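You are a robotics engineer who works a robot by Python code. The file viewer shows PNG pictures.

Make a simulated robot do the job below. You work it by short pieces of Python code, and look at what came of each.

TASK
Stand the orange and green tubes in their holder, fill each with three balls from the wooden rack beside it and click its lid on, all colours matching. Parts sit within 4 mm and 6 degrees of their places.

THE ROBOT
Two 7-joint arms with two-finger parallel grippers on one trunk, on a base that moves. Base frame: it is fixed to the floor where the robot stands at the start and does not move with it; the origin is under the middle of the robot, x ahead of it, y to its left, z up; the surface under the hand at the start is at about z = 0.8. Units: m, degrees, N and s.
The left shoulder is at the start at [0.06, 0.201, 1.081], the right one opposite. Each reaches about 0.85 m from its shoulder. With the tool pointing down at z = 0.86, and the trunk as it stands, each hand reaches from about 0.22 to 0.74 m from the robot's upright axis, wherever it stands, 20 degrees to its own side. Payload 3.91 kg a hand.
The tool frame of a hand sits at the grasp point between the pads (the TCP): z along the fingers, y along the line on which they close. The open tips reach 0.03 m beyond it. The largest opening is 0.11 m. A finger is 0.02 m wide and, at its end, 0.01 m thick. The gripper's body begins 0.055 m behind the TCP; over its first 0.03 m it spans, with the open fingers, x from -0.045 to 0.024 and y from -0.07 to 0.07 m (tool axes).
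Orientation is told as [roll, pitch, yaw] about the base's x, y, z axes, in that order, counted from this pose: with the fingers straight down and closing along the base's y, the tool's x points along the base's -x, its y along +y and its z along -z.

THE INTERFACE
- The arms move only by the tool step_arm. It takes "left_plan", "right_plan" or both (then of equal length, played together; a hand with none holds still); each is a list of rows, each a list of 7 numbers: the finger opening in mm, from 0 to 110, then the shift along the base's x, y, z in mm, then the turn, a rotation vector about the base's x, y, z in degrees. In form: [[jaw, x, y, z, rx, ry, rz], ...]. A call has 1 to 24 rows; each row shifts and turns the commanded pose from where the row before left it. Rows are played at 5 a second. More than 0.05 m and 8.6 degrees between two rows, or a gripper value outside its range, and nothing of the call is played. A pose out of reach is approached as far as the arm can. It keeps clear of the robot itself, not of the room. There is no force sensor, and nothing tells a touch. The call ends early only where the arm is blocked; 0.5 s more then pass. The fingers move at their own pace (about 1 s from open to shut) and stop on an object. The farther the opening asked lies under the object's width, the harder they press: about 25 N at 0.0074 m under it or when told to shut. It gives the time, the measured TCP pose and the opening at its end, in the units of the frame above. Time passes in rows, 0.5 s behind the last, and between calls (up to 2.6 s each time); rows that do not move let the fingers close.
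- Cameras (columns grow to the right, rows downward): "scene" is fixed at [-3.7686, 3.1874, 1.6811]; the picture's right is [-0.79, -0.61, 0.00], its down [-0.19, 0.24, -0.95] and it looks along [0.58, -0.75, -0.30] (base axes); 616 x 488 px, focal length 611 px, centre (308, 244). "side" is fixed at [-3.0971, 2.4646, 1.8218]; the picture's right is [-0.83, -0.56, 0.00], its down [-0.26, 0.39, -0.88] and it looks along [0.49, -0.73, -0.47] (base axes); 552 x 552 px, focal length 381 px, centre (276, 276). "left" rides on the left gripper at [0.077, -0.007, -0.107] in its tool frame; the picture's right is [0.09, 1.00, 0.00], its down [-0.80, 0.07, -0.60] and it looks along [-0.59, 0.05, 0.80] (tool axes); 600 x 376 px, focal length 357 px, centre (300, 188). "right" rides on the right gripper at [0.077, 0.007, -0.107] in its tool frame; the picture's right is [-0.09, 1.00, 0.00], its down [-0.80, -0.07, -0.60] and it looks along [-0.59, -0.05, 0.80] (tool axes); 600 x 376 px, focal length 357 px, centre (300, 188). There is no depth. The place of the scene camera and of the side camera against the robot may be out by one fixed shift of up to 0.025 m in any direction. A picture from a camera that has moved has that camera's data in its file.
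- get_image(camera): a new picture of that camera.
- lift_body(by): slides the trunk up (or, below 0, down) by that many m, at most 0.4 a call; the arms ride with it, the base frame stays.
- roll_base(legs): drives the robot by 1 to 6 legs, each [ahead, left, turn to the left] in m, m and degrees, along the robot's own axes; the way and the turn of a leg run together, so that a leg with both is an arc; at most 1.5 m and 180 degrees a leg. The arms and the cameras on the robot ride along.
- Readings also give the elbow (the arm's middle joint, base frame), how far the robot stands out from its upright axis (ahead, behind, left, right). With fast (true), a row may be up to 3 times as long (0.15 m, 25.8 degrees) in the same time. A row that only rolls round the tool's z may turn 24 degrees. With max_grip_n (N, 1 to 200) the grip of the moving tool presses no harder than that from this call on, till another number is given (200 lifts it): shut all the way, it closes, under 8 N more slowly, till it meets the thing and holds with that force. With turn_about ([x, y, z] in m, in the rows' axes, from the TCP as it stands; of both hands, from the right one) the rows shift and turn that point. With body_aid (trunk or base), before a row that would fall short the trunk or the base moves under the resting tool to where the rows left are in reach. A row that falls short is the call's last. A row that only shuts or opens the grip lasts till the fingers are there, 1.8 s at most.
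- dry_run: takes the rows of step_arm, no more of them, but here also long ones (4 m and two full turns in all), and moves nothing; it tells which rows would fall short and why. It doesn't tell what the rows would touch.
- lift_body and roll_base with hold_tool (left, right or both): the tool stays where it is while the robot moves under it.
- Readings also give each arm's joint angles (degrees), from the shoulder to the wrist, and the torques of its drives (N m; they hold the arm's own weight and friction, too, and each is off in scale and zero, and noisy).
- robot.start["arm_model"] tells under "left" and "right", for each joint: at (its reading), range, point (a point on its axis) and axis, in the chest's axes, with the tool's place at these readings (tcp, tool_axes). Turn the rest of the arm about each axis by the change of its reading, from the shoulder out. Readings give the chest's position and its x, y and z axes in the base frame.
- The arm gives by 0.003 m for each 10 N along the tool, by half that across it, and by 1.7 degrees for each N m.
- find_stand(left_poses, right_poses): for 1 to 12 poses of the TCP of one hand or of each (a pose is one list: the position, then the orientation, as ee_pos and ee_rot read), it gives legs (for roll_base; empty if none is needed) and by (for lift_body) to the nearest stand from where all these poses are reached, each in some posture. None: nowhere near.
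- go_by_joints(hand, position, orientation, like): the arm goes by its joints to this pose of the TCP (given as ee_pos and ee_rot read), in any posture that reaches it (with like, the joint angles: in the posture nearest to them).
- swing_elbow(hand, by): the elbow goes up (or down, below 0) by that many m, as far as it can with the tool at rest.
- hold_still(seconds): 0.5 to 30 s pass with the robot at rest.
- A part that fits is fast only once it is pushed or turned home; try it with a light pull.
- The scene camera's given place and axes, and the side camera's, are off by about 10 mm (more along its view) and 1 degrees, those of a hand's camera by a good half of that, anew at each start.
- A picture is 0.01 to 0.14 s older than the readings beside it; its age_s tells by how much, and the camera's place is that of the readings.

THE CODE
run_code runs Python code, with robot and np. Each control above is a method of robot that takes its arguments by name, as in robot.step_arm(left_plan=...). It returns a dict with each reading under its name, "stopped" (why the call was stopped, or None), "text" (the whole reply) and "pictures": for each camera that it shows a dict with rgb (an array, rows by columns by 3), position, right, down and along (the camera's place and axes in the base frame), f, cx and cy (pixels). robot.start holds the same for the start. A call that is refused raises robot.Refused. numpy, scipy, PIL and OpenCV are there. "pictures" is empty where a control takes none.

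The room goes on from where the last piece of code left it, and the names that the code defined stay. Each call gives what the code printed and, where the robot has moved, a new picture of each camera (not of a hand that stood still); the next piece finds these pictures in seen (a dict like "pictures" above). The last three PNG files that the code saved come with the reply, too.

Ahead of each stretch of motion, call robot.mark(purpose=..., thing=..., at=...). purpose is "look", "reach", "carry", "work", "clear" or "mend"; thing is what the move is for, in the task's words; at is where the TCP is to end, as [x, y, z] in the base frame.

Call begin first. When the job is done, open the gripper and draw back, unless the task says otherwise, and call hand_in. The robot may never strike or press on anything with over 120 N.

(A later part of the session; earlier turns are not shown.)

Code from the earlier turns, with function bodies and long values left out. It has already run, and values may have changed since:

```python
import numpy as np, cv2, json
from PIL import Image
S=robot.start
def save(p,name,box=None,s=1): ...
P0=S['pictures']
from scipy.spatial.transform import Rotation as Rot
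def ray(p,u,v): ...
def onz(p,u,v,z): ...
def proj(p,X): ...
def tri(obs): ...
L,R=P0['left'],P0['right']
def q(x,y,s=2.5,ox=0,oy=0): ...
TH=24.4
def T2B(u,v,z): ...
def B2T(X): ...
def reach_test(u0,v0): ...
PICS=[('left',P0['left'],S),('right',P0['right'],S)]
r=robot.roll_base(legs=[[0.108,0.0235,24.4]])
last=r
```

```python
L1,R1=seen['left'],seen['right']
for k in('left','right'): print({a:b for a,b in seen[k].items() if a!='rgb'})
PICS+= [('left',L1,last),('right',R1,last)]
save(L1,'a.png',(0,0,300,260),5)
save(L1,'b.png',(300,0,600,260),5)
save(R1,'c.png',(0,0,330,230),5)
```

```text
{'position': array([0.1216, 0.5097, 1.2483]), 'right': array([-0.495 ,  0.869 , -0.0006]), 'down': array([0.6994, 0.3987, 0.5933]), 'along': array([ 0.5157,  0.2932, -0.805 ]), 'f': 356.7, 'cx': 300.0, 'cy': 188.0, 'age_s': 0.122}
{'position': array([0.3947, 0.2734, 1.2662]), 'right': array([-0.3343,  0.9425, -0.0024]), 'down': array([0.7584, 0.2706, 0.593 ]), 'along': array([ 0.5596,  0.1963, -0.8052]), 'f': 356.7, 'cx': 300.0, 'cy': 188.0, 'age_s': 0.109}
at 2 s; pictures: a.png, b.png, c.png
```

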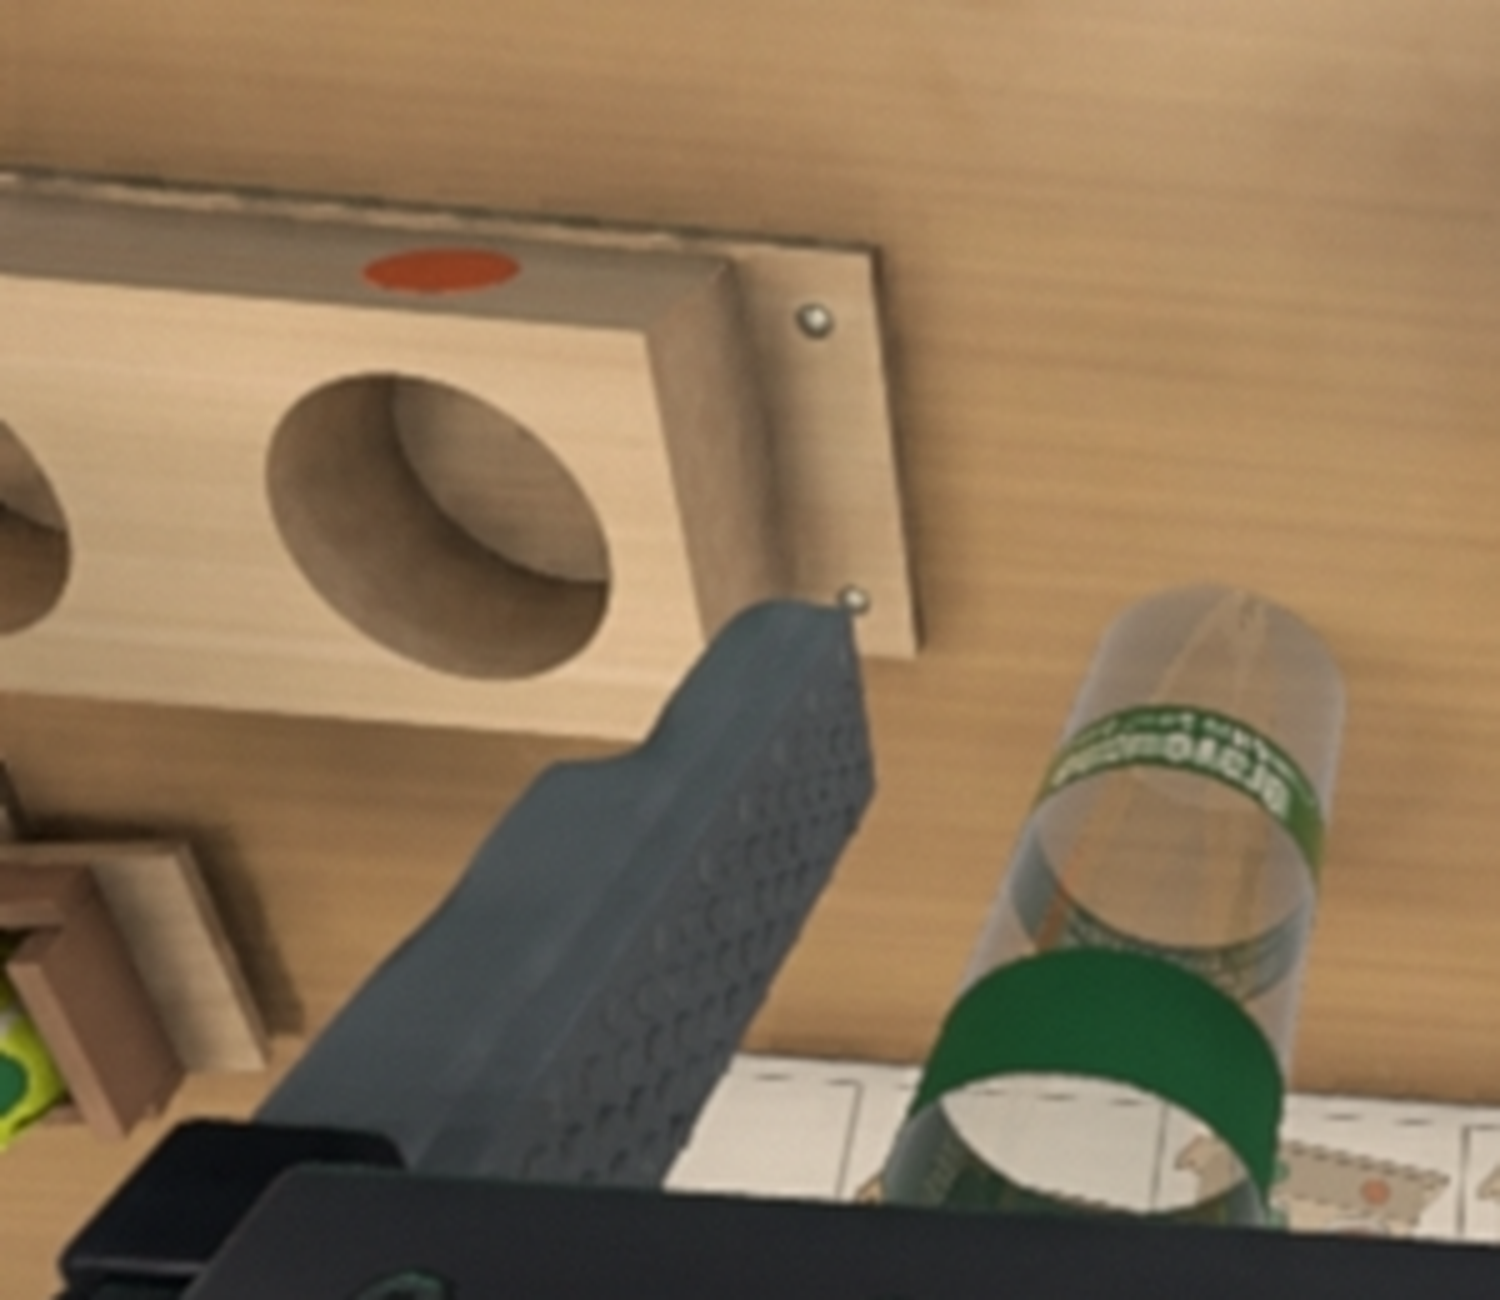

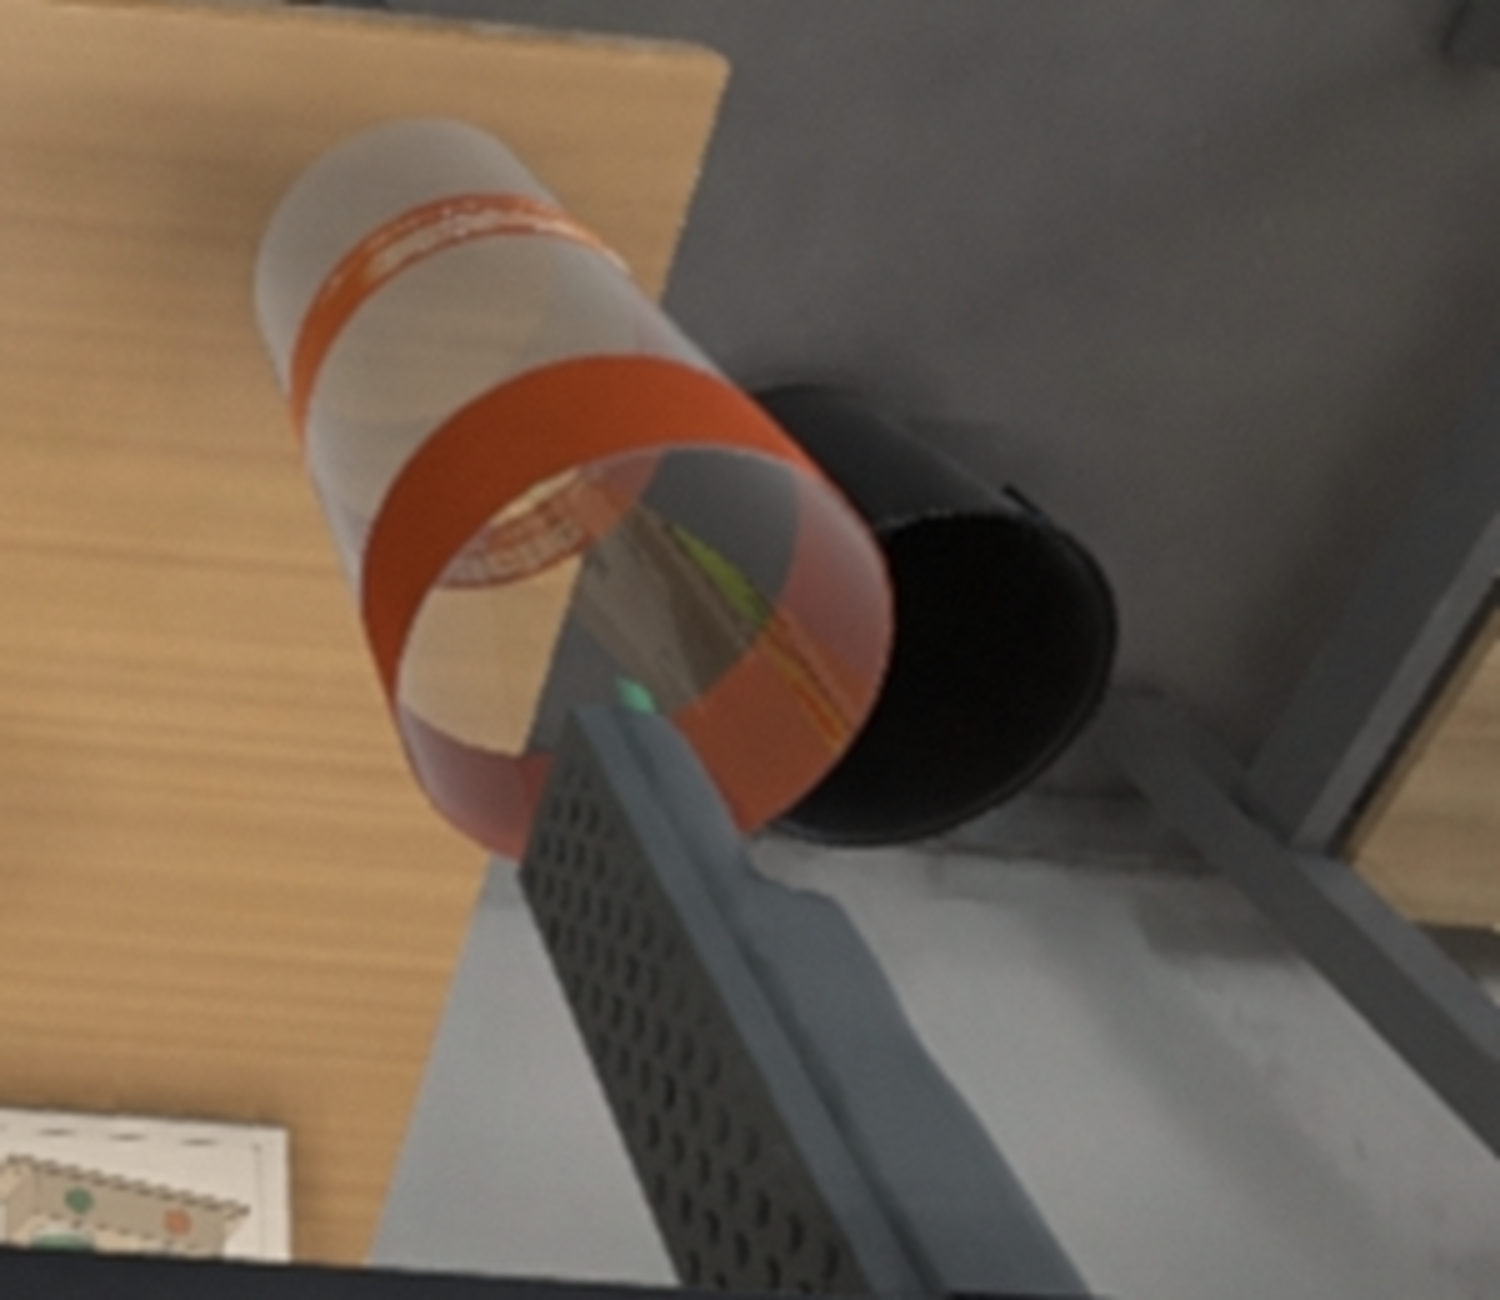

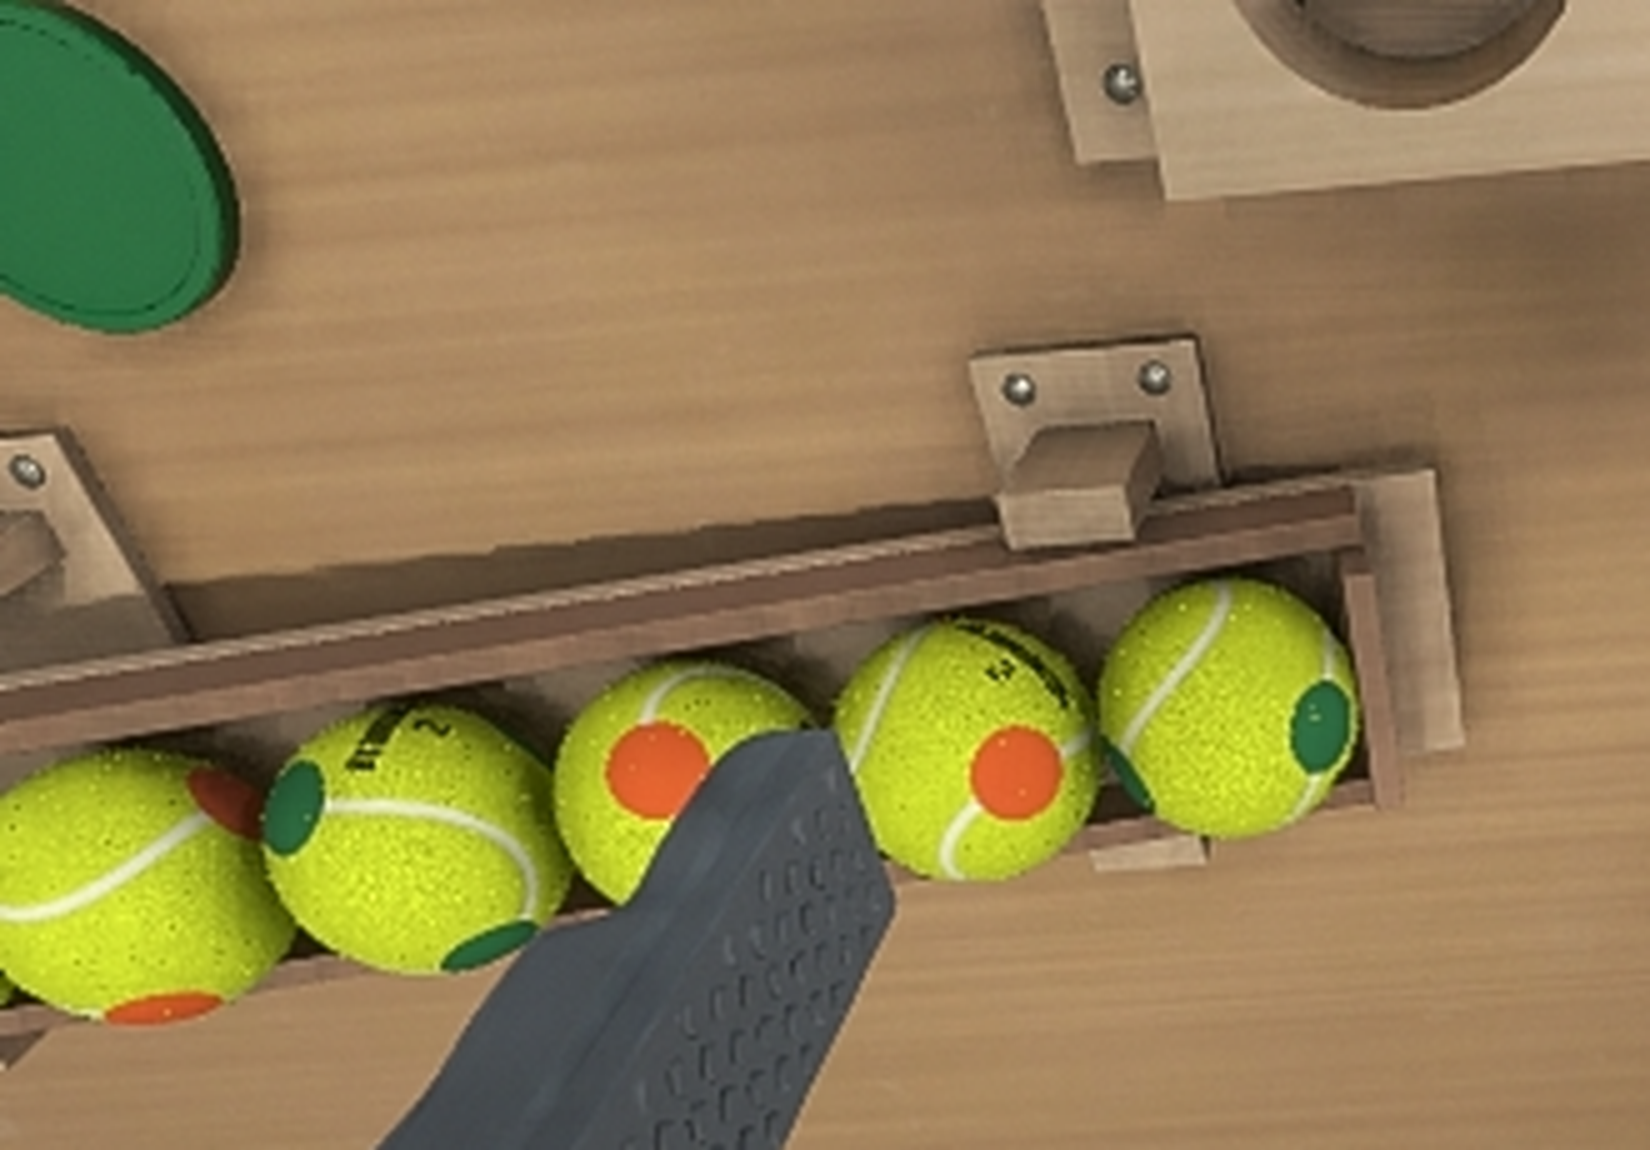

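```python
from scipy.ndimage import map_coordinates, gaussian_filter
from PIL import ImageDraw
def toolR(rot): return Rot.from_euler('xyz',rot,degrees=True).as_matrix()@np.diag([-1.,1,-1])
def camM(p): return np.stack([p['right'],p['down'],p['along']],1)
for h,p,rd in PICS:
    Rt=toolR(rd[h+'_ee_rot']); t=np.array(rd[h+'_ee_pos'])
    print(h,Rt.T@(p['position']-t)); print((Rt.T@camM(p)).T.ravel())
# nominal finger projections
for h,p,rd in PICS[:2]:
    Rt=toolR(rd[h+'_ee_rot']); t=np.array(rd[h+'_ee_pos'])
    for y in(-.055,.055):
        for x in(.01,-.01):
            print(h,x,y,proj(p,t+Rt@np.array([x,y,.03])))
save(L1,'a.png',(120,100,220,200),10)
save(L1,'b.png',(380,110,480,210),10)
im=Image.new('RGB',(2000,1000))
im.paste(Image.fromarray(R1['rgb']).crop((110,120,210,220)).resize((1000,1000),Image.LANCZOS),(0,0))
im.paste(Image.fromarray(R1['rgb']).crop((390,105,490,205)).resize((1000,1000),Image.LANCZOS),(1000,0))
im.save('c.png')
```

```text
left [ 0.0758 -0.0084 -0.1066]
[ 0.088   0.9961 -0.0007 -0.8004  0.0703 -0.5954 -0.5932  0.0529  0.8033]
right [ 0.078   0.0067 -0.1065]
[-0.0903  0.996   0.0002 -0.8004 -0.0724 -0.5951 -0.5926 -0.0539  0.8037]
left [ 0.0774 -0.0069 -0.1061]
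[ 0.0883  0.9962 -0.001  -0.8009  0.0703 -0.5948 -0.5924  0.0533  0.8039]
right [ 0.0765  0.0075 -0.1048]
[-0.0849  0.9964  0.0007 -0.8024 -0.0679 -0.5929 -0.5907 -0.051   0.8053]
left 0.01 -0.055 [172.4041 110.1246]
left -0.01 -0.055 [178.0079 152.0802]
left 0.01 0.055 [434.3039 131.2336]
left -0.01 0.055 [420.7546 170.1722]
right 0.01 -0.055 [171.36 136.04]
right -0.01 -0.055 [184.4935 174.345 ]
right 0.01 0.055 [431.3907 114.6712]
right -0.01 0.055 [425.6558 155.9935]
at 2 s; pictures: a.png, b.png, c.png
```

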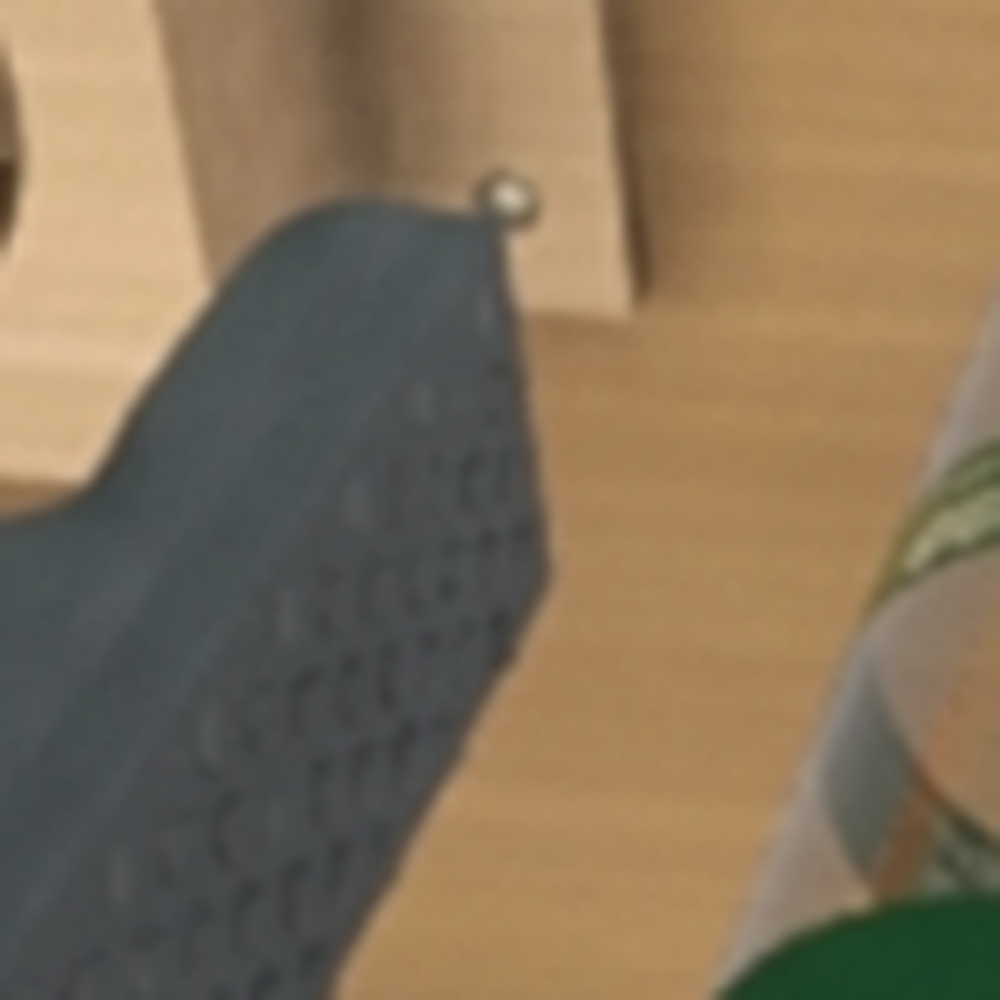

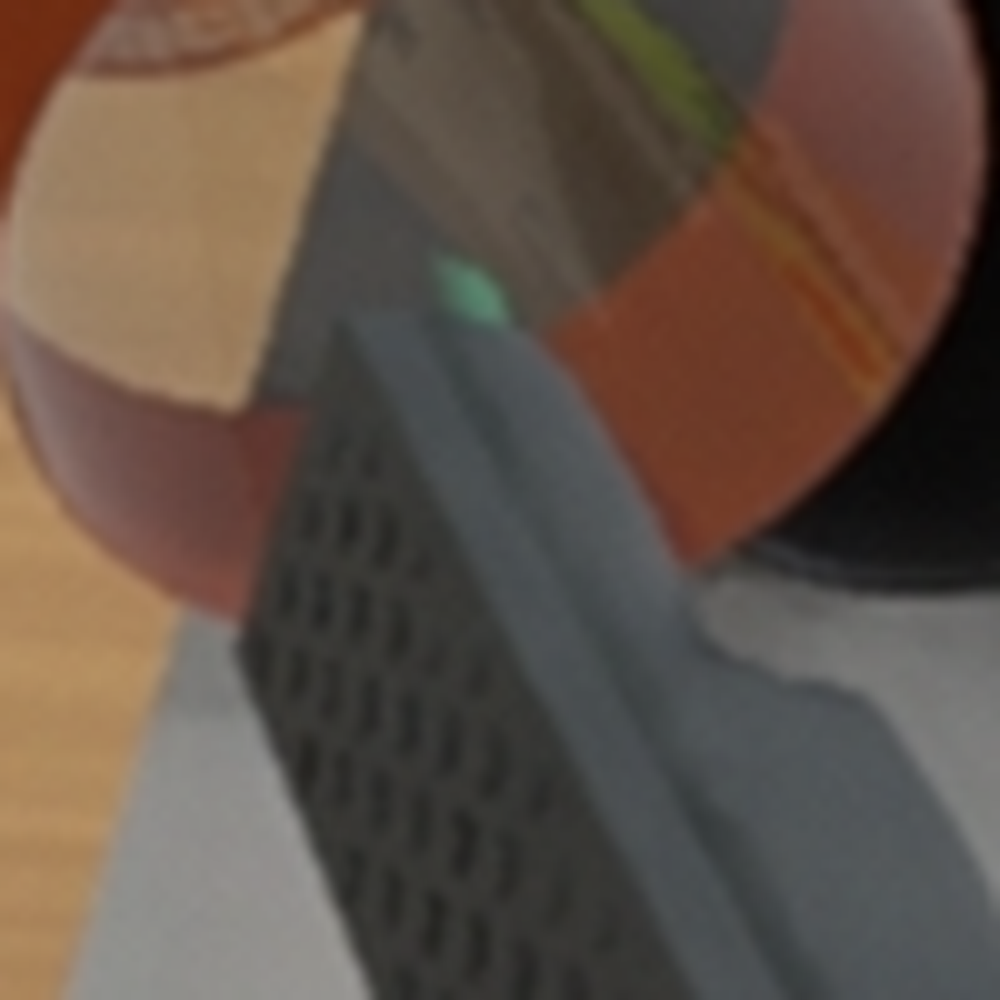

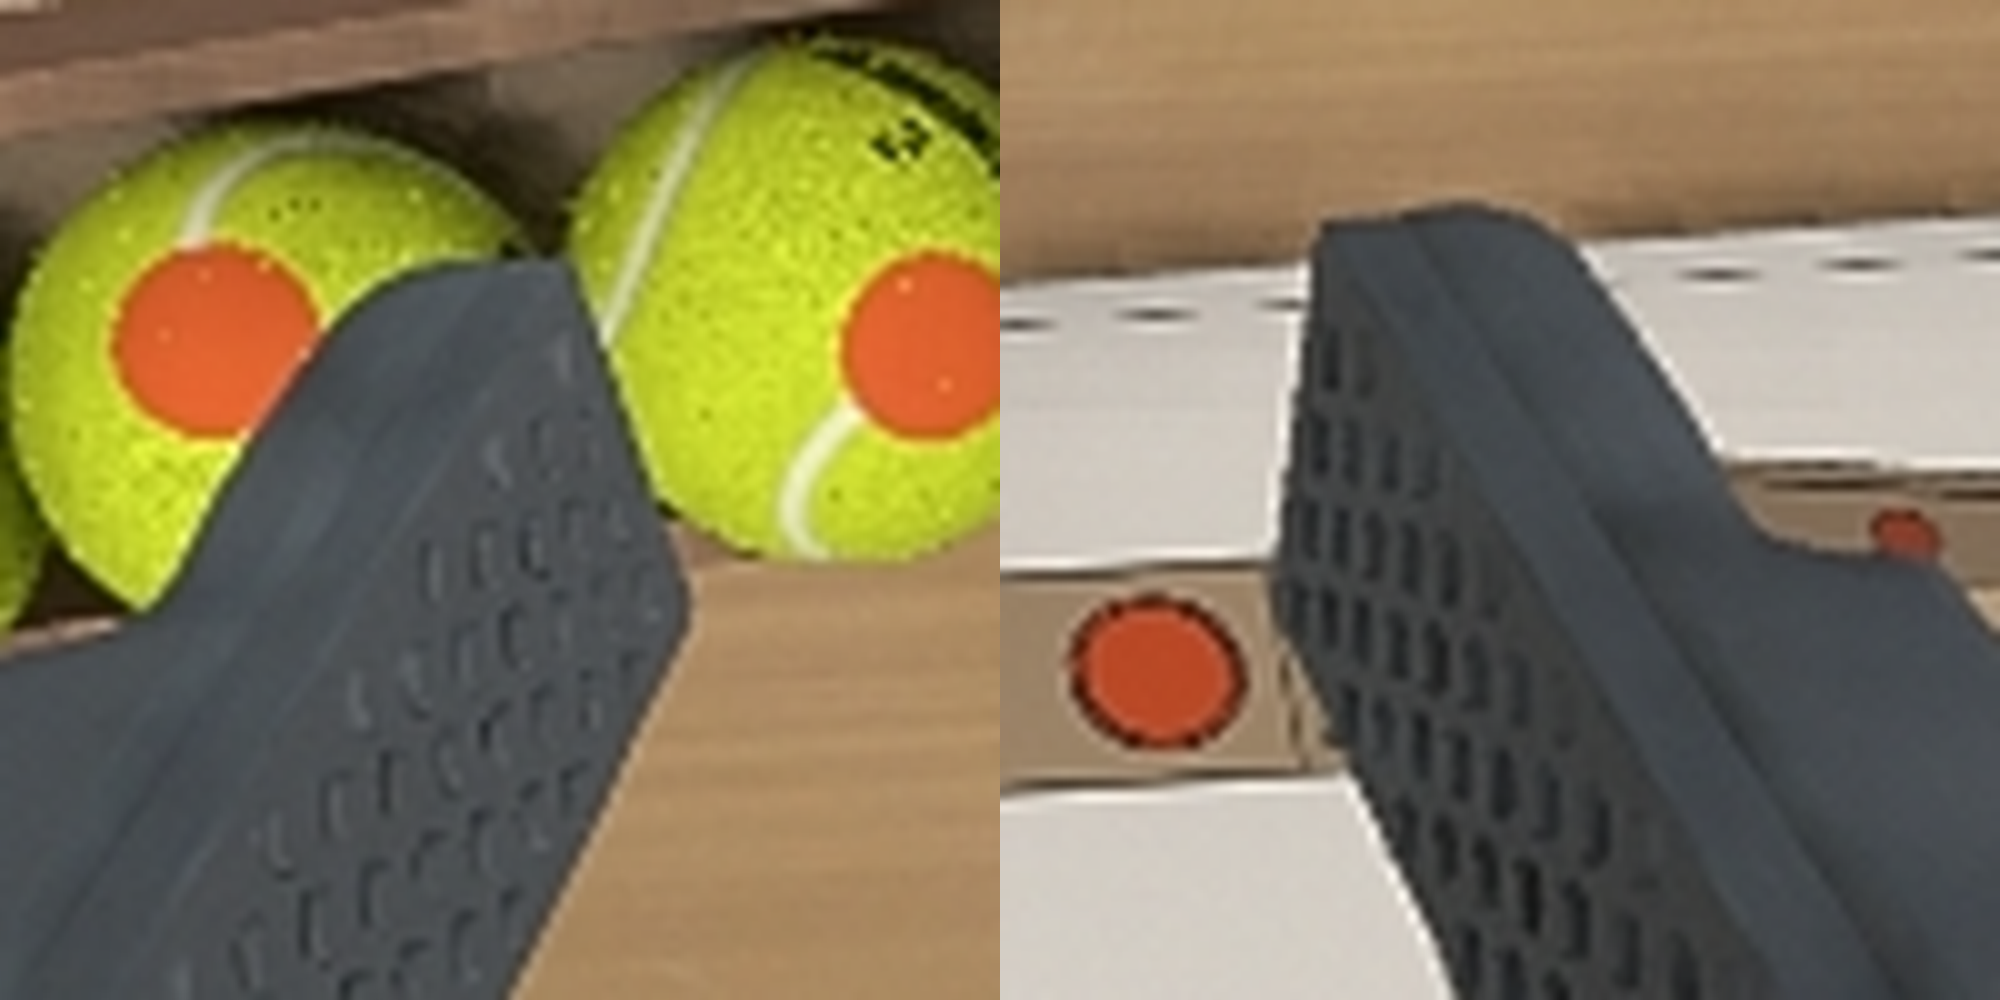

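```python
RT=Rot.from_euler('z',TH,degrees=True).as_matrix()   # table->base
NOM={}
def _nom(h):
    s=1 if h=='left' else -1
    M=np.array([[s*0.0880,0.9961,0],[-0.8007,s*0.0705,-0.5948],[-0.5925,s*0.0527,0.8039]]).T
    U,_,Vt=np.linalg.svd(M); return U@Vt,np.array([0.077,-s*0.0073,-0.1065])
for h in('left','right'): NOM[h]=_nom(h)
class Pic:
    def __init__(s,h,p,rd):
        s.h=h;s.rgb=p['rgb'];s.p=p;s.rd=rd
        Ra=toolR(rd[h+'_ee_rot']);ta=np.array(rd[h+'_ee_pos'])
        U,_,Vt=np.linalg.svd(camM(p)); Rb=U@Vt@NOM[h][0].T; 
        Rm=Rot.from_matrix([Ra,Rb]).mean().as_matrix()
        tb=p['position']-Rm@NOM[h][1]
        s.R=RT.T@Rm; s.t=RT.T@((ta+tb)/2)
IM={}
V={};PRI={};OBS={}
def var(n,x,sig=None):
    V[n]=np.atleast_1d(np.array(x,float)); 
    if sig is not None: PRI[n]=(V[n].copy(),np.broadcast_to(np.array(sig,float),V[n].shape).copy())
def addpic(n,h,p,rd):
    IM[n]=Pic(h,p,rd); var('d'+n,np.zeros(6),[.0006]*3+[.0018]*3)
def rv(w): return cv2.Rodrigues(np.asarray(w,float))[0]
def he(h,W=None):
    W=W or V; e=W['he'+h]; return rv(e[3:])@NOM[h][0],NOM[h][1]+e[:3]
def tool(n,W=None):
    W=W or V; I=IM[n]; d=W['d'+n]; return rv(d[3:])@I.R,I.t+d[:3]
def cam(n,W=None):
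    W=W or V; Rt,t=tool(n,W); Rc,tc=he(IM[n].h,W); return Rt@Rc,t+Rt@tc
F=356.7;C0=np.array([300.,188.])
def pj(c,X):
    Y=(np.asarray(X,float)-c[1])@c[0]; return C0+F*Y[...,:2]/Y[...,2:3]
def rays(c,uv):
    uv=np.atleast_2d(uv); d=np.c_[(uv-C0)/F,np.ones(len(uv))]@c[0].T; return d/np.linalg.norm(d,axis=1,keepdims=True)
def bz(c,uv,z):
    d=rays(c,uv); return c[1]+d*((z-c[1][2])/d[:,2])[:,None]
for h in('left','right'): var('he'+h,np.zeros(6),[.006]*3+[.01]*3)
addpic('L0','left',P0['left'],S);addpic('R0','right',P0['right'],S);addpic('L1','left',L1,last);addpic('R1','right',R1,last)
def pt(name,pic,uv,sig=0.5,z0=0.8):
    uv=np.array(uv,float)
    if name not in V: var(name,bz(cam(pic),uv,z0)[0])
    OBS[(name,pic)]=lambda W:(pj(cam(pic,W),W[name])-uv)/sig
def circ_res(c,uv,cx,cy,z,r):
    X=bz(c,uv,z); a=np.arctan2(X[:,1]-cy,X[:,0]-cx)
    Q=np.c_[cx+r*np.cos(a),cy+r*np.sin(a),np.full(len(a),z)]
    Q2=np.c_[cx+r*np.cos(a+.01),cy+r*np.sin(a+.01),np.full(len(a),z)]
    p=pj(c,Q);t=pj(c,Q2)-p;t/=np.linalg.norm(t,axis=1,keepdims=True)
    e=uv-p; return e[:,0]*t[:,1]-e[:,1]*t[:,0]
def circ(key,pic,uv,fn,sig=0.4):
    uv=np.array(uv,float); w=1/sig*min(1,np.sqrt(8/len(uv)))
    OBS[(key,pic)]=lambda W:circ_res(cam(pic,W),uv,*fn(W))*w
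def sph_res(c,uv,X,r):
    d=rays(c,uv);e=X-c[1];D=np.linalg.norm(e); return (np.arccos(np.clip(d@e/D,-1,1))-np.arcsin(r/D))*F
def sph(key,pic,uv,sig=0.5):
    uv=np.array(uv,float); w=1/sig*min(1,np.sqrt(8/len(uv)))
    OBS[(key,pic)]=lambda W:sph_res(cam(pic,W),uv,W[key],W['rb'][0])*w
def solve(verbose=True):
    names=list(V); sz=[len(V[n]) for n in names]; ix=np.cumsum([0]+sz)
    x=np.concatenate([V[n] for n in names])
    class Tr(dict):
        def __getitem__(s,k): s.used.add(k); return dict.__getitem__(s,k)
    dep={}
    for k,f in OBS.items():
        T=Tr(V);T.used=set();f(T);dep[k]=T.used
    idx={n:i for i,n in enumerate(names)}
    for it in range(12):
        W={n:x[ix[i]:ix[i+1]].copy() for i,n in enumerate(names)}
        H=np.eye(len(x))*1e-2;g=np.zeros(len(x))
        for n,(m,sg) in PRI.items():
            i=idx[n];sl=np.arange(ix[i],ix[i+1]);H[sl,sl]+=1/sg**2;g[sl]+=(W[n]-m)/sg**2
        for k,f in OBS.items():
            r0=np.atleast_1d(f(W));cols=[];J=[]
            for n in dep[k]:
                for j in range(len(W[n])):
                    W[n][j]+=1e-6;J.append((np.atleast_1d(f(W))-r0)/1e-6);W[n][j]-=1e-6;cols.append(ix[idx[n]]+j)
            J=np.array(J).T;w=1/np.sqrt(1+(r0/2.5)**2)
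            H[np.ix_(cols,cols)]+=J.T@(J*w[:,None]);g[cols]+=J.T@(w*r0)
        dx=-np.linalg.solve(H,g);x=x+dx
        if np.abs(dx).max()<2e-6:break
    Cv=np.linalg.inv(H);global SD,COV,CIX
    SD={};COV=Cv;CIX={n:np.arange(ix[i],ix[i+1]) for i,n in enumerate(names)}
    for i,n in enumerate(names): V[n]=x[ix[i]:ix[i+1]].copy();SD[n]=np.sqrt(np.diag(Cv)[ix[i]:ix[i+1]])
    if verbose:
        bad=[(k,round(float(np.sqrt(np.mean(np.atleast_1d(f(V))**2))),1)) for k,f in OBS.items()]
        print('large residuals',[b for b in bad if b[1]>1.2])
def show(*ns):
    for n in ns: print(n,np.round(V[n]*1000,1),'+-',np.round(SD[n]*1000,1))
var('fing',[0.0095,0.055,0.030],[0.001,0.0004,0.001])
FO={'left':[(170.0,121.8),(175.3,158.3),(414.3,141.7),(403.5,175.2)],'right':[(166.7,146.1),(179.3,181.0),(422.0,127.2),(417.0,164.0)]}
for h in FO:
    OBS[('fing',h)]=lambda W,h=h:(pj(he(h,W),np.array([[1,-1,1],[-1,-1,1],[1,1,1],[-1,1,1]])*W['fing'])-np.array(FO[h])).ravel()/0.5
for n,a in dict(hs1=(757,107),hs2=(804,250),hp1=(777,63),hp2=(840,269),rs2=(423,485),card=(699,541),re1=(538,494),re2=(592,590)).items(): pt(n,'L0',q(*a),0.6)
for n,a in dict(hc2=(710,128)).items(): pt(n,'L0',q(*a),0.6,0.855)
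for n,a in dict(hs1=(814,320),hs2=(853,600),hp1=(870,255),hp2=(916,655),hc2=(645,333),re1=(182,850),re2=(267,1068)).items(): pt(n,'L1',q(*a,5),0.5)
for n,a in dict(hs4=(1034,142),hc4=(1113,188),hp4=(1017,184),rs1=(1000,292),rs2=(1062,262),rs4=(597,483),card=(1373,291),re1=(1211,250)).items(): pt(n,'R0',q(*a),0.6)
for n,a in dict(hs4=(1122,84),hc4=(1167,200),hp4=(1078,163),rs1=(1019,388),rs2=(1155,377),rs4=(27,470),re1=(1433,470),re2=(1464,745)).items(): pt(n,'R1',q(*a,5),0.5)
pt('card','R1',(345,137.5),0.7)
solve()
show('heleft','heright','fing','hs1','hs2','hs4','rs1','rs2','rs4','hp1','hp2','hp4','hc2','hc4','re1','re2','card')
```

```text
large residuals []
heleft [ 7.3  2.7 -6.6 -1.7 -1.1 -2.6] +- [0.9 0.8 1.4 4.  4.6 2.8]
heright [ 4.5  2.9  0.7  2.9  3.  -2.1] +- [1.1 1.1 1.5 5.4 6.5 3.7]
fing [ 9.3 54.8 30.2] +- [0.1 0.4 1. ]
hs1 [469.3 259.9 806.2] +- [2.3 1.6 5. ]
hs2 [546.5 259.8 804.3] +- [3.  1.7 5.3]
hs4 [546.4 -10.8 805.2] +- [2.7 2.3 4.5]
rs1 [617.2 -53.9 802.5] +- [3.3 2.8 4.5]
rs2 [618.1 -17.8 800.5] +- [3.4 2.6 4.6]
rs4 [ 618.4 -331.7  799.2] +- [3.6 4.9 5. ]
hp1 [453.7 274.6 802.7] +- [2.1 1.5 4.9]
hp2 [563.8 274.6 801.8] +- [3.2 1.7 5.4]
hp4 [563.1 -25.4 804.2] +- [2.9 2.4 4.5]
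hc2 [456.6 242.3 862.2] +- [1.9 1.5 4.2]
hc4 [559.9   6.5 863.6] +- [2.4 1.9 3.8]
re1 [645.   52.9 810.3] +- [3.6 2.2 4.5]
re2 [727.7  53.4 813.8] +- [4.8 2.6 5.2]
card [723.7 131.  797.1] +- [4.9 2.1 5.4]
at 2 s; pictures: none, as the robot has not moved
```

```python
def fmask(h,width=0.11):
    # region hidden by fingers/body (rough), True = hidden
    m=np.zeros((376,600),np.uint8); c=he(h)
    for s in(-1,1):
        y=width/2
        P=[[x,s*(y+dy),z] for x in(-.0105,.0105) for dy,z in((-.0005,.031),(.011,.031),(.012,.008))]
        cv2.fillConvexPoly(m,cv2.convexHull(pj(c,np.array(P)).astype(np.int32)),1)
        P=[[x,s*(y+dy),z] for x in(-.012,.012) for dy,z in((-.0005,.012),(.020,.008),(.022,-.056),(-.0005,-.056))]
        cv2.fillConvexPoly(m,cv2.convexHull(pj(c,np.array(P)).astype(np.int32)),1)
    poly=[(0,300),(20,226),(60,226),(540,260),(600,340),(600,376),(0,376)] if h=='left' else [(0,310),(25,268),(540,250),(575,244),(600,300),(600,376),(0,376)]
    cv2.fillPoly(m,[np.array(poly,np.int32)],1)
    return cv2.dilate(m,np.ones((5,5),np.uint8))>0
def edges(pic,P,N,rng=3.0,minG=6,chan=None,sign=0,mask=True):
    I=IM[pic]; img=I.rgb.astype(float)
    if chan is not None: img=chan(img)[...,None]
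    img=gaussian_filter(img,(0.6,0.6,0))
    hid=fmask(I.h,I.rd[I.h+'_grip_width']) if mask else np.zeros((376,600),bool)
    ts=np.arange(-rng,rng+1e-6,0.1);out=[]
    for p,n in zip(P,N):
        if not(2<p[0]<598 and 2<p[1]<374) or hid[int(p[1]),int(p[0])]: continue
        tt=np.array([-n[1],n[0]]);G=0
        for o in(-.7,0,.7):
            a=p+o*tt+(ts[:,None]+.5)*n-.5;b=p+o*tt+(ts[:,None]-.5)*n-.5
            G=G+np.stack([map_coordinates(img[...,k],a.T[::-1],order=1,mode='nearest')-map_coordinates(img[...,k],b.T[::-1],order=1,mode='nearest') for k in range(img.shape[2])],1)/3
        g=np.linalg.norm(G,axis=1) if sign==0 else sign*G[:,0]
        i=np.argmax(g)
        if g[i]<minG or i<2 or i>len(ts)-3: continue
        w=np.clip(g-0.7*g[i],0,None)*(np.abs(ts-ts[i])<1.5)
        out.append(p+n*(w@ts/w.sum()))
    return np.array(out)
def cpts(cx,cy,z,r,a): return np.c_[cx+r*np.cos(a),cy+r*np.sin(a),np.full(len(a),z)]
def circ_edges(pic,cx,cy,z,r,part='all',half=80,n=60,**kw):
    c=cam(pic); a0=np.arctan2(c[1][1]-cy,c[1][0]-cx)
    if part=='all': a=np.linspace(0,2*np.pi,n,endpoint=False)
    elif part=='near': a=a0+np.radians(np.linspace(-half,half,n//2))
    elif part=='far': a=a0+np.pi+np.radians(np.linspace(-half,half,n//2))
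    else: a=np.radians(part)
    P=pj(c,cpts(cx,cy,z,r,a));T=pj(c,cpts(cx,cy,z,r,a+.01))-P;T/=np.linalg.norm(T,axis=1,keepdims=True)
    N=np.c_[T[:,1],-T[:,0]]; ctr=pj(c,[cx,cy,z]); N*=np.sign(np.sum(N*(P-ctr),1))[:,None]
    return edges(pic,P,N,**kw)
EP={}
def fitc(key,pic,fn,sig=0.4,**kw):
    e=circ_edges(pic,*fn(V),**kw); EP[(key,pic)]=e
    if len(e)>3: circ(key,pic,e,fn,sig)
    return len(e)
def overlay(pic,name,box=None,s=3,circles=(),pts=None):
    im=Image.fromarray(IM[pic].rgb); box=box or (0,0,600,376)
    im=im.crop(box).resize((int((box[2]-box[0])*s),int((box[3]-box[1])*s)),Image.LANCZOS);d=ImageDraw.Draw(im)
    tr=lambda P:(np.atleast_2d(P)-box[:2])*s
    for cc in circles:
        P=tr(pj(cam(pic),cpts(*cc,np.linspace(0,2*np.pi,90))))
        d.line([tuple(p) for p in P],fill=(0,255,255),width=1)
    for (k,pc),e in EP.items():
        if pc==pic and len(e):
            for p in tr(e): d.ellipse([p[0]-1.5,p[1]-1.5,p[0]+1.5,p[1]+1.5],fill=(255,0,255))
    if pts is not None:
        for p in tr(pj(cam(pic),np.array(pts))): d.ellipse([p[0]-3,p[1]-3,p[0]+3,p[1]+3],outline=(0,0,255))
    im.save(name)
var('hO',[0.509,0.185]);var('hG',[0.509,0.064]);var('hole',[0.8625,0.038])
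hO=lambda W:(*W['hO'],*W['hole']);hG=lambda W:(*W['hG'],*W['hole'])
# rough tube circles from hand-picked points
var('tG',[0.572,0.35]);var('tO',[0.46,0.51]);var('tube',[1.0,0.036]);var('zb',[0.96]);var('zt',[0.795])
tG=lambda W:(*W['tG'],*W['tube']);tO=lambda W:(*W['tO'],*W['tube'])
tGb=lambda W:(*W['tG'],W['zb'][0],W['tube'][1]);tOb=lambda W:(*W['tO'],W['zb'][0],W['tube'][1])
tG0=lambda W:(*W['tG'],W['zt'][0],W['tube'][1]);tO0=lambda W:(*W['tO'],W['zt'][0],W['tube'][1])
circ('tO','L1',[q(*a,5,300,0) for a in[(690,444),(580,466),(450,570),(398,690),(430,795),(500,853),(840,752),(893,610),(850,510)]],tO,1)
circ('tOb','L1',[q(*a,5,300,0) for a in[(620,355),(500,388),(410,470),(370,540),(720,380)]],tOb,1)
circ('tO0','L1',[q(*a,5,300,0) for a in[(420,118),(330,155),(265,240),(490,137)]],tO0,1)
circ('tG','L1',[q(*a,5) for a in[(1040,1072),(950,1090),(1150,1095),(1240,1160)]],tG,1)
circ('tGb','L1',[q(*a,5) for a in[(1100,948),(1000,970),(1200,975),(1265,1040)]],tGb,1)
circ('tG0','L1',[q(*a,5) for a in[(1215,583),(1130,610),(1300,615),(1335,660)]],tG0,1)
circ('tG','L0',[q(*a,4,260,130) for a in[(800,70),(730,83),(900,97),(942,175),(915,252),(590,235),(600,285)]],tG,1)
circ('tGb','L0',[q(*a) for a in[(1110,315),(1040,335),(1000,385),(1160,328)]],tGb,1)
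circ('tG0','L0',[q(*a) for a in[(1005,164),(950,185),(928,225),(1040,173)]],tG0,1)
for i in range(2):
    print(fitc('hO','L0',hO,rng=4-2*i),fitc('hO','L1',hO,rng=4-2*i),fitc('hG','L0',hG,rng=4-2*i),fitc('hG','R0',hG,rng=4-2*i),fitc('hG','R1',hG,rng=4-2*i),fitc('hG','L1',hG,rng=4-2*i))
    solve()
show('hO','hG','hole','tG','tO','tube','zb','zt')
cs=[f(V) for f in(hO,hG,tG,tO,tGb,tOb,tG0,tO0)]
overlay('L0','a.png',(100,0,520,260),4,cs);overlay('L1','b.png',(0,0,520,260),3.5,cs)
```

```text
60 57 32 31 20 18
large residuals [(('re1', 'L0'), 1.4)]
60 57 34 31 20 16
large residuals [(('re1', 'L0'), 1.4)]
hO [507.2 185.8] +- [1.5 0.8]
hG [507.5  61.7] +- [1.6 1.2]
hole [865.4  38.1] +- [2.5 0.2]
tG [572.9 356.5] +- [1.9 0.8]
tO [436.8 528.5] +- [1.3 1.3]
tube [1005.4   37. ] +- [2.4 0.4]
zb [966.9] +- [2.6]
zt [797.] +- [4.1]
at 2 s; pictures: a.png, b.png
```

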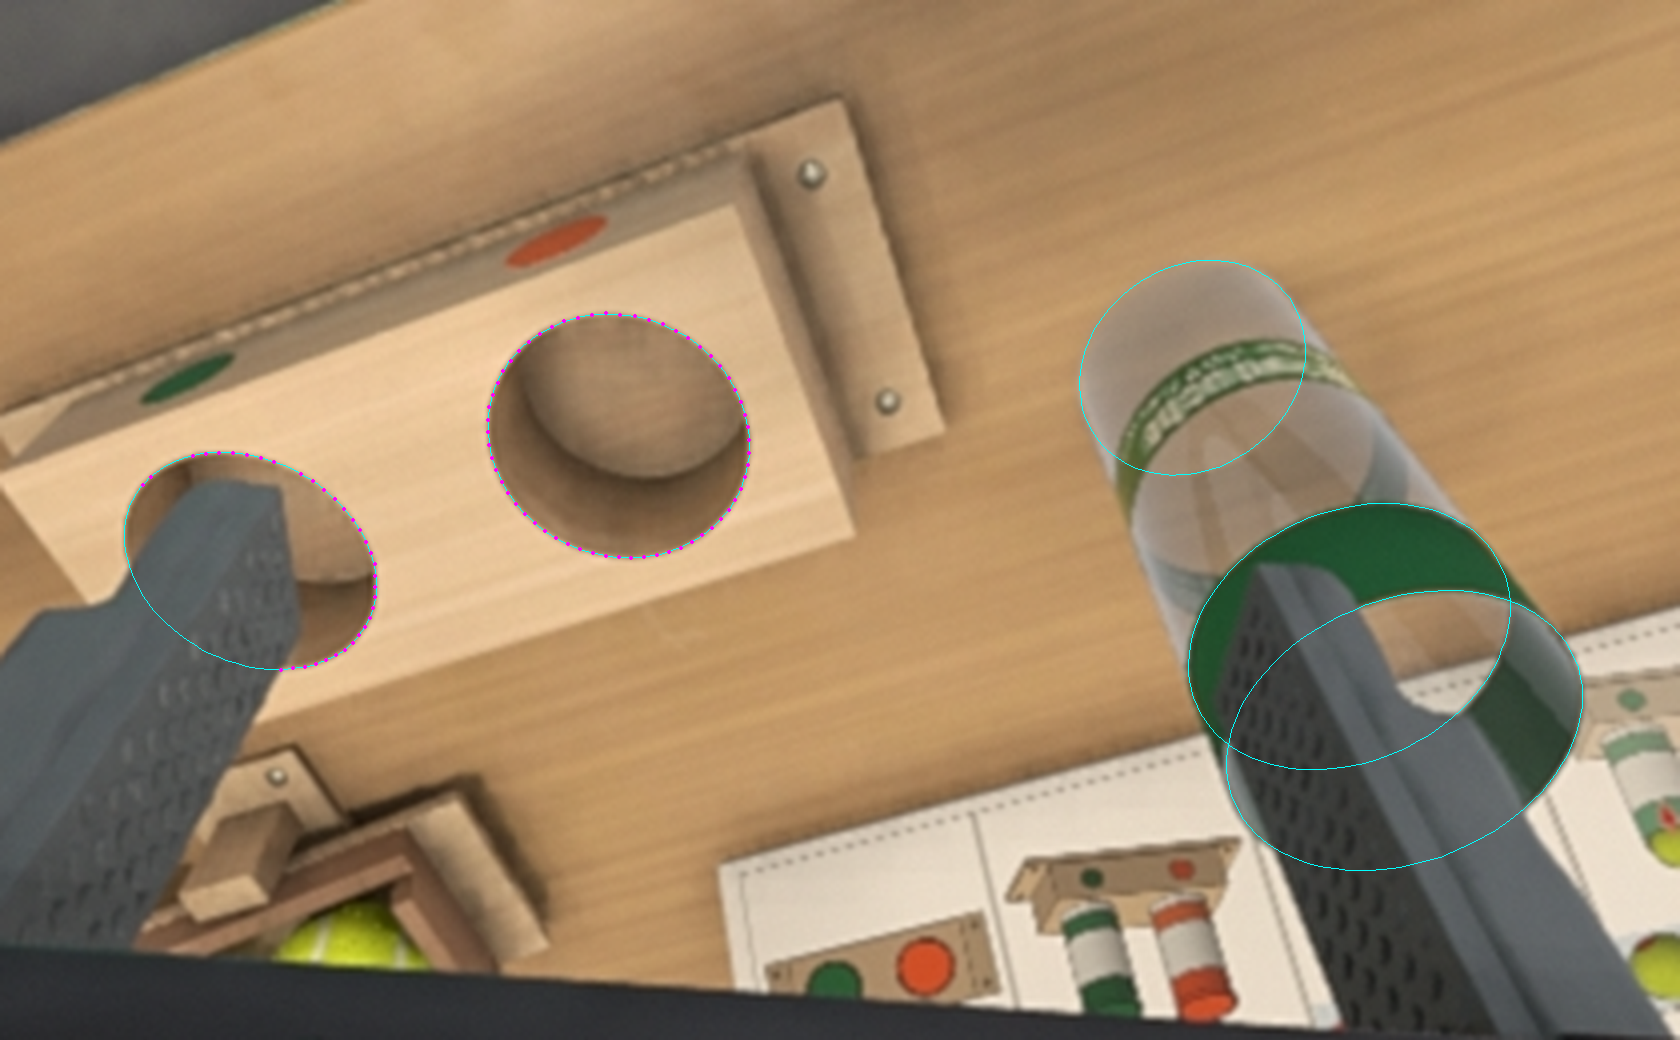

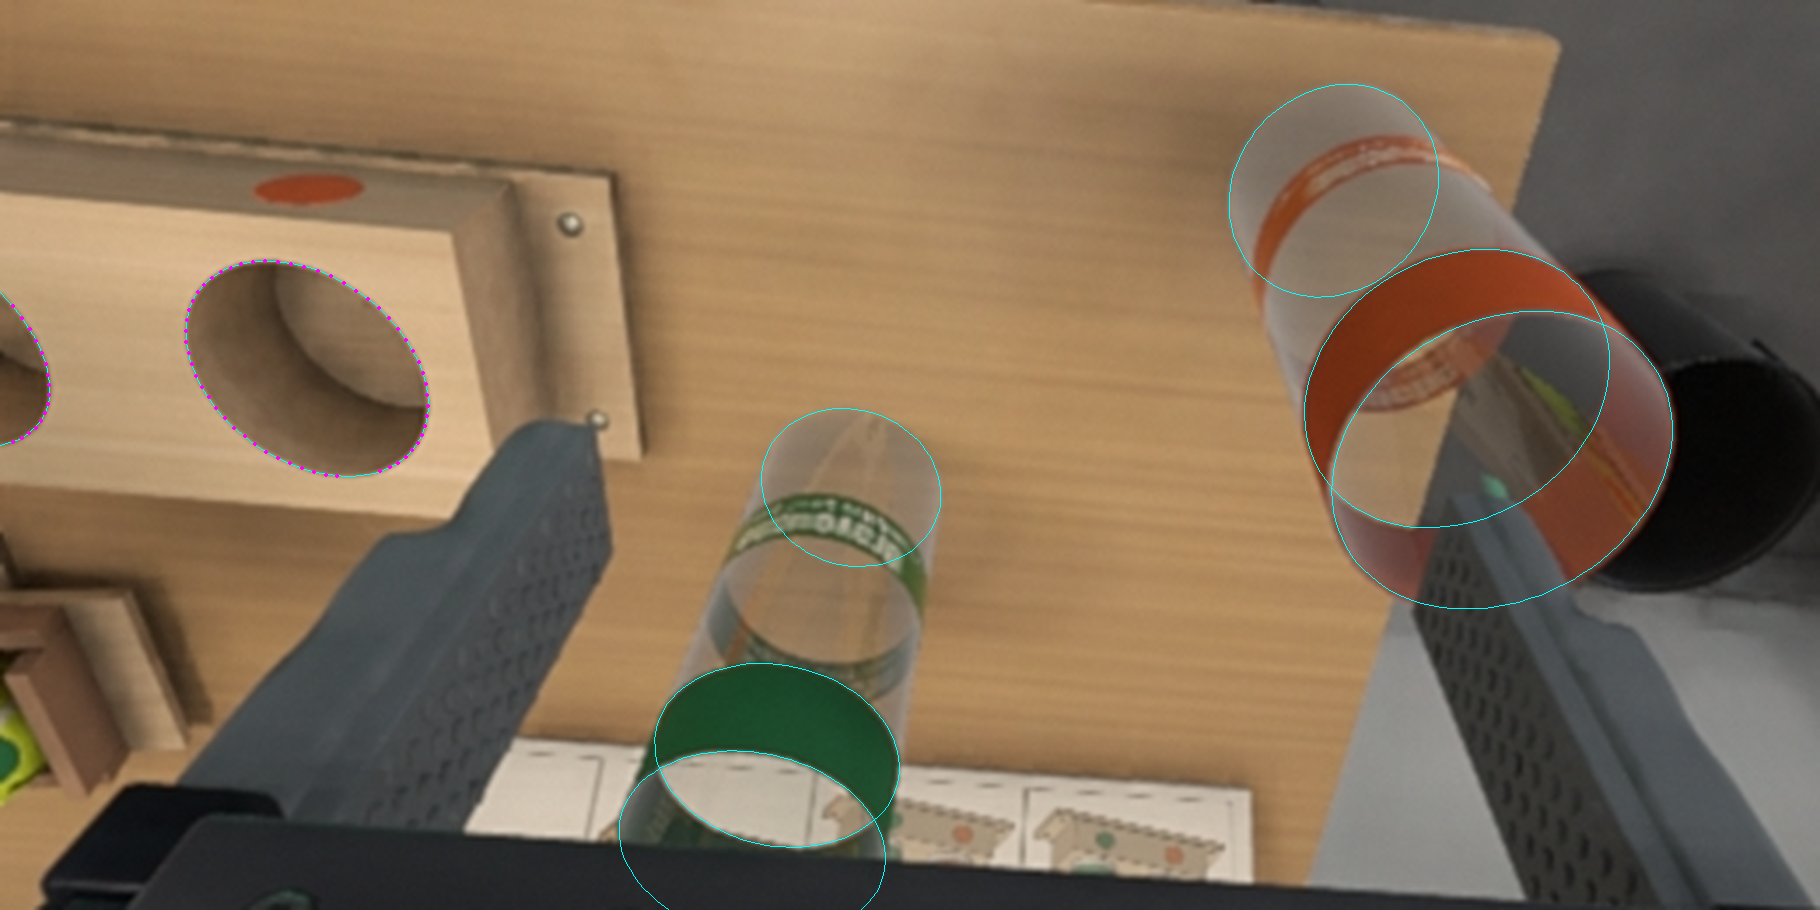

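```python
yel=lambda im:np.minimum(im[...,0]*1.15,im[...,1])-im[...,2]*1.0+1.0*(im[...,1]-im[...,0])
def sph_edges(pic,X,r,n=48,**kw):
    c=cam(pic);e=X-c[1];D=np.linalg.norm(e);e=e/D
    a=np.cross(e,[1,0.1,0]);a/=np.linalg.norm(a);b=np.cross(e,a);t=np.linspace(0,2*np.pi,n,endpoint=False)
    rr=r*np.sqrt(1-(r/D)**2);ctr=X-e*r*r/D
    f=lambda t:pj(c,ctr+rr*(np.cos(t)[:,None]*a+np.sin(t)[:,None]*b))
    P=f(t);T=f(t+.01)-P;T/=np.linalg.norm(T,axis=1,keepdims=True);N=np.c_[T[:,1],-T[:,0]];N*=np.sign(np.sum(N*(P-pj(c,X)),1))[:,None]
    return edges(pic,P,N,chan=yel,sign=-1,minG=25,**kw)
def fits(key,pic,**kw):
    e=sph_edges(pic,V[key],V['rb'][0],**kw);EP[(key,pic)]=e
    if len(e)>5: sph(key,pic,e)
    return len(e)
var('rb',[0.033],[0.003])
i0={'b1':(1175,395),'b2':(1047,463),'b3':(944,522),'b4':(837,580),'b5':(735,633)}
i1={'b1':(1228,707),'b2':(965,750),'b3':(690,795),'b4':(418,838),'b5':(140,885)}
def tri2(obs):
    A=np.zeros((3,3));b=np.zeros(3)
    for n,uv in obs:
        c=cam(n);d=rays(c,np.array(uv,float))[0];M=np.eye(3)-np.outer(d,d);A+=M;b+=M@c[1]
    return np.linalg.solve(A,b)
for k in i0: var(k,tri2([('R0',q(*i0[k])),('R1',q(*i1[k],5))]))
org=lambda im:im[...,0]-1.5*im[...,1]
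grn=lambda im:im[...,1]-1.3*im[...,0]
var('lid',[0.806,0.039]);var('lO',bz(cam('R0'),np.array(q(746,73)),0.806)[0][:2]);var('lG',bz(cam('R0'),np.array(q(595,361)),0.806)[0][:2])
lO=lambda W:(*W['lO'],*W['lid']);lG=lambda W:(*W['lG'],*W['lid'])
for i in range(2):
    print([fits(k,p,rng=3.5-i) for k in i0 for p in('R0','R1')])
    print([fitc('lO',p,lO,part='far',half=85,chan=org,sign=-1,rng=4-i) for p in('L0','R0')],[fitc('lG',p,lG,part='far',half=85,chan=grn,sign=-1,rng=4-i) for p in('L0','R0','R1')])
    solve()
show('rb',*i0,'lO','lG','lid','zt','hole','tube')
overlay('R0','a.png',(180,0,520,280),4,[lO(V),lG(V)]);overlay('R1','b.png',(0,0,330,230),4,[lG(V)])
```

```text
[3, 37, 8, 24, 28, 12, 18, 12, 4, 18]
[30, 30] [4, 30, 9]
large residuals [(('re1', 'L0'), 1.4)]
[5, 38, 12, 23, 27, 11, 19, 13, 3, 17]
[30, 30] [4, 30, 9]
large residuals [(('re1', 'L0'), 1.4)]
rb [31.8] +- [0.2]
b1 [677.4  -0.5 873.1] +- [2.8 1.5 4.3]
b2 [678.4 -64.6 884.7] +- [2.1 1.5 2.5]
b3 [ 680.4 -131.3  893. ] +- [2.  1.7 2.2]
b4 [ 680.4 -196.3  905. ] +- [2.1 1.9 2.2]
b5 [ 679.2 -257.7  919.1] +- [3.  4.3 4.2]
lO [ 447.6 -123.3] +- [1.6 1.6]
lG [ 543.  -279.8] +- [2.1 2.7]
lid [804.5  39.1] +- [2.6 0.3]
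zt [797.] +- [3.9]
hole [866.  38.] +- [2.  0.2]
tube [1005.6   37. ] +- [2.2 0.3]
at 2 s; pictures: a.png, b.png
```

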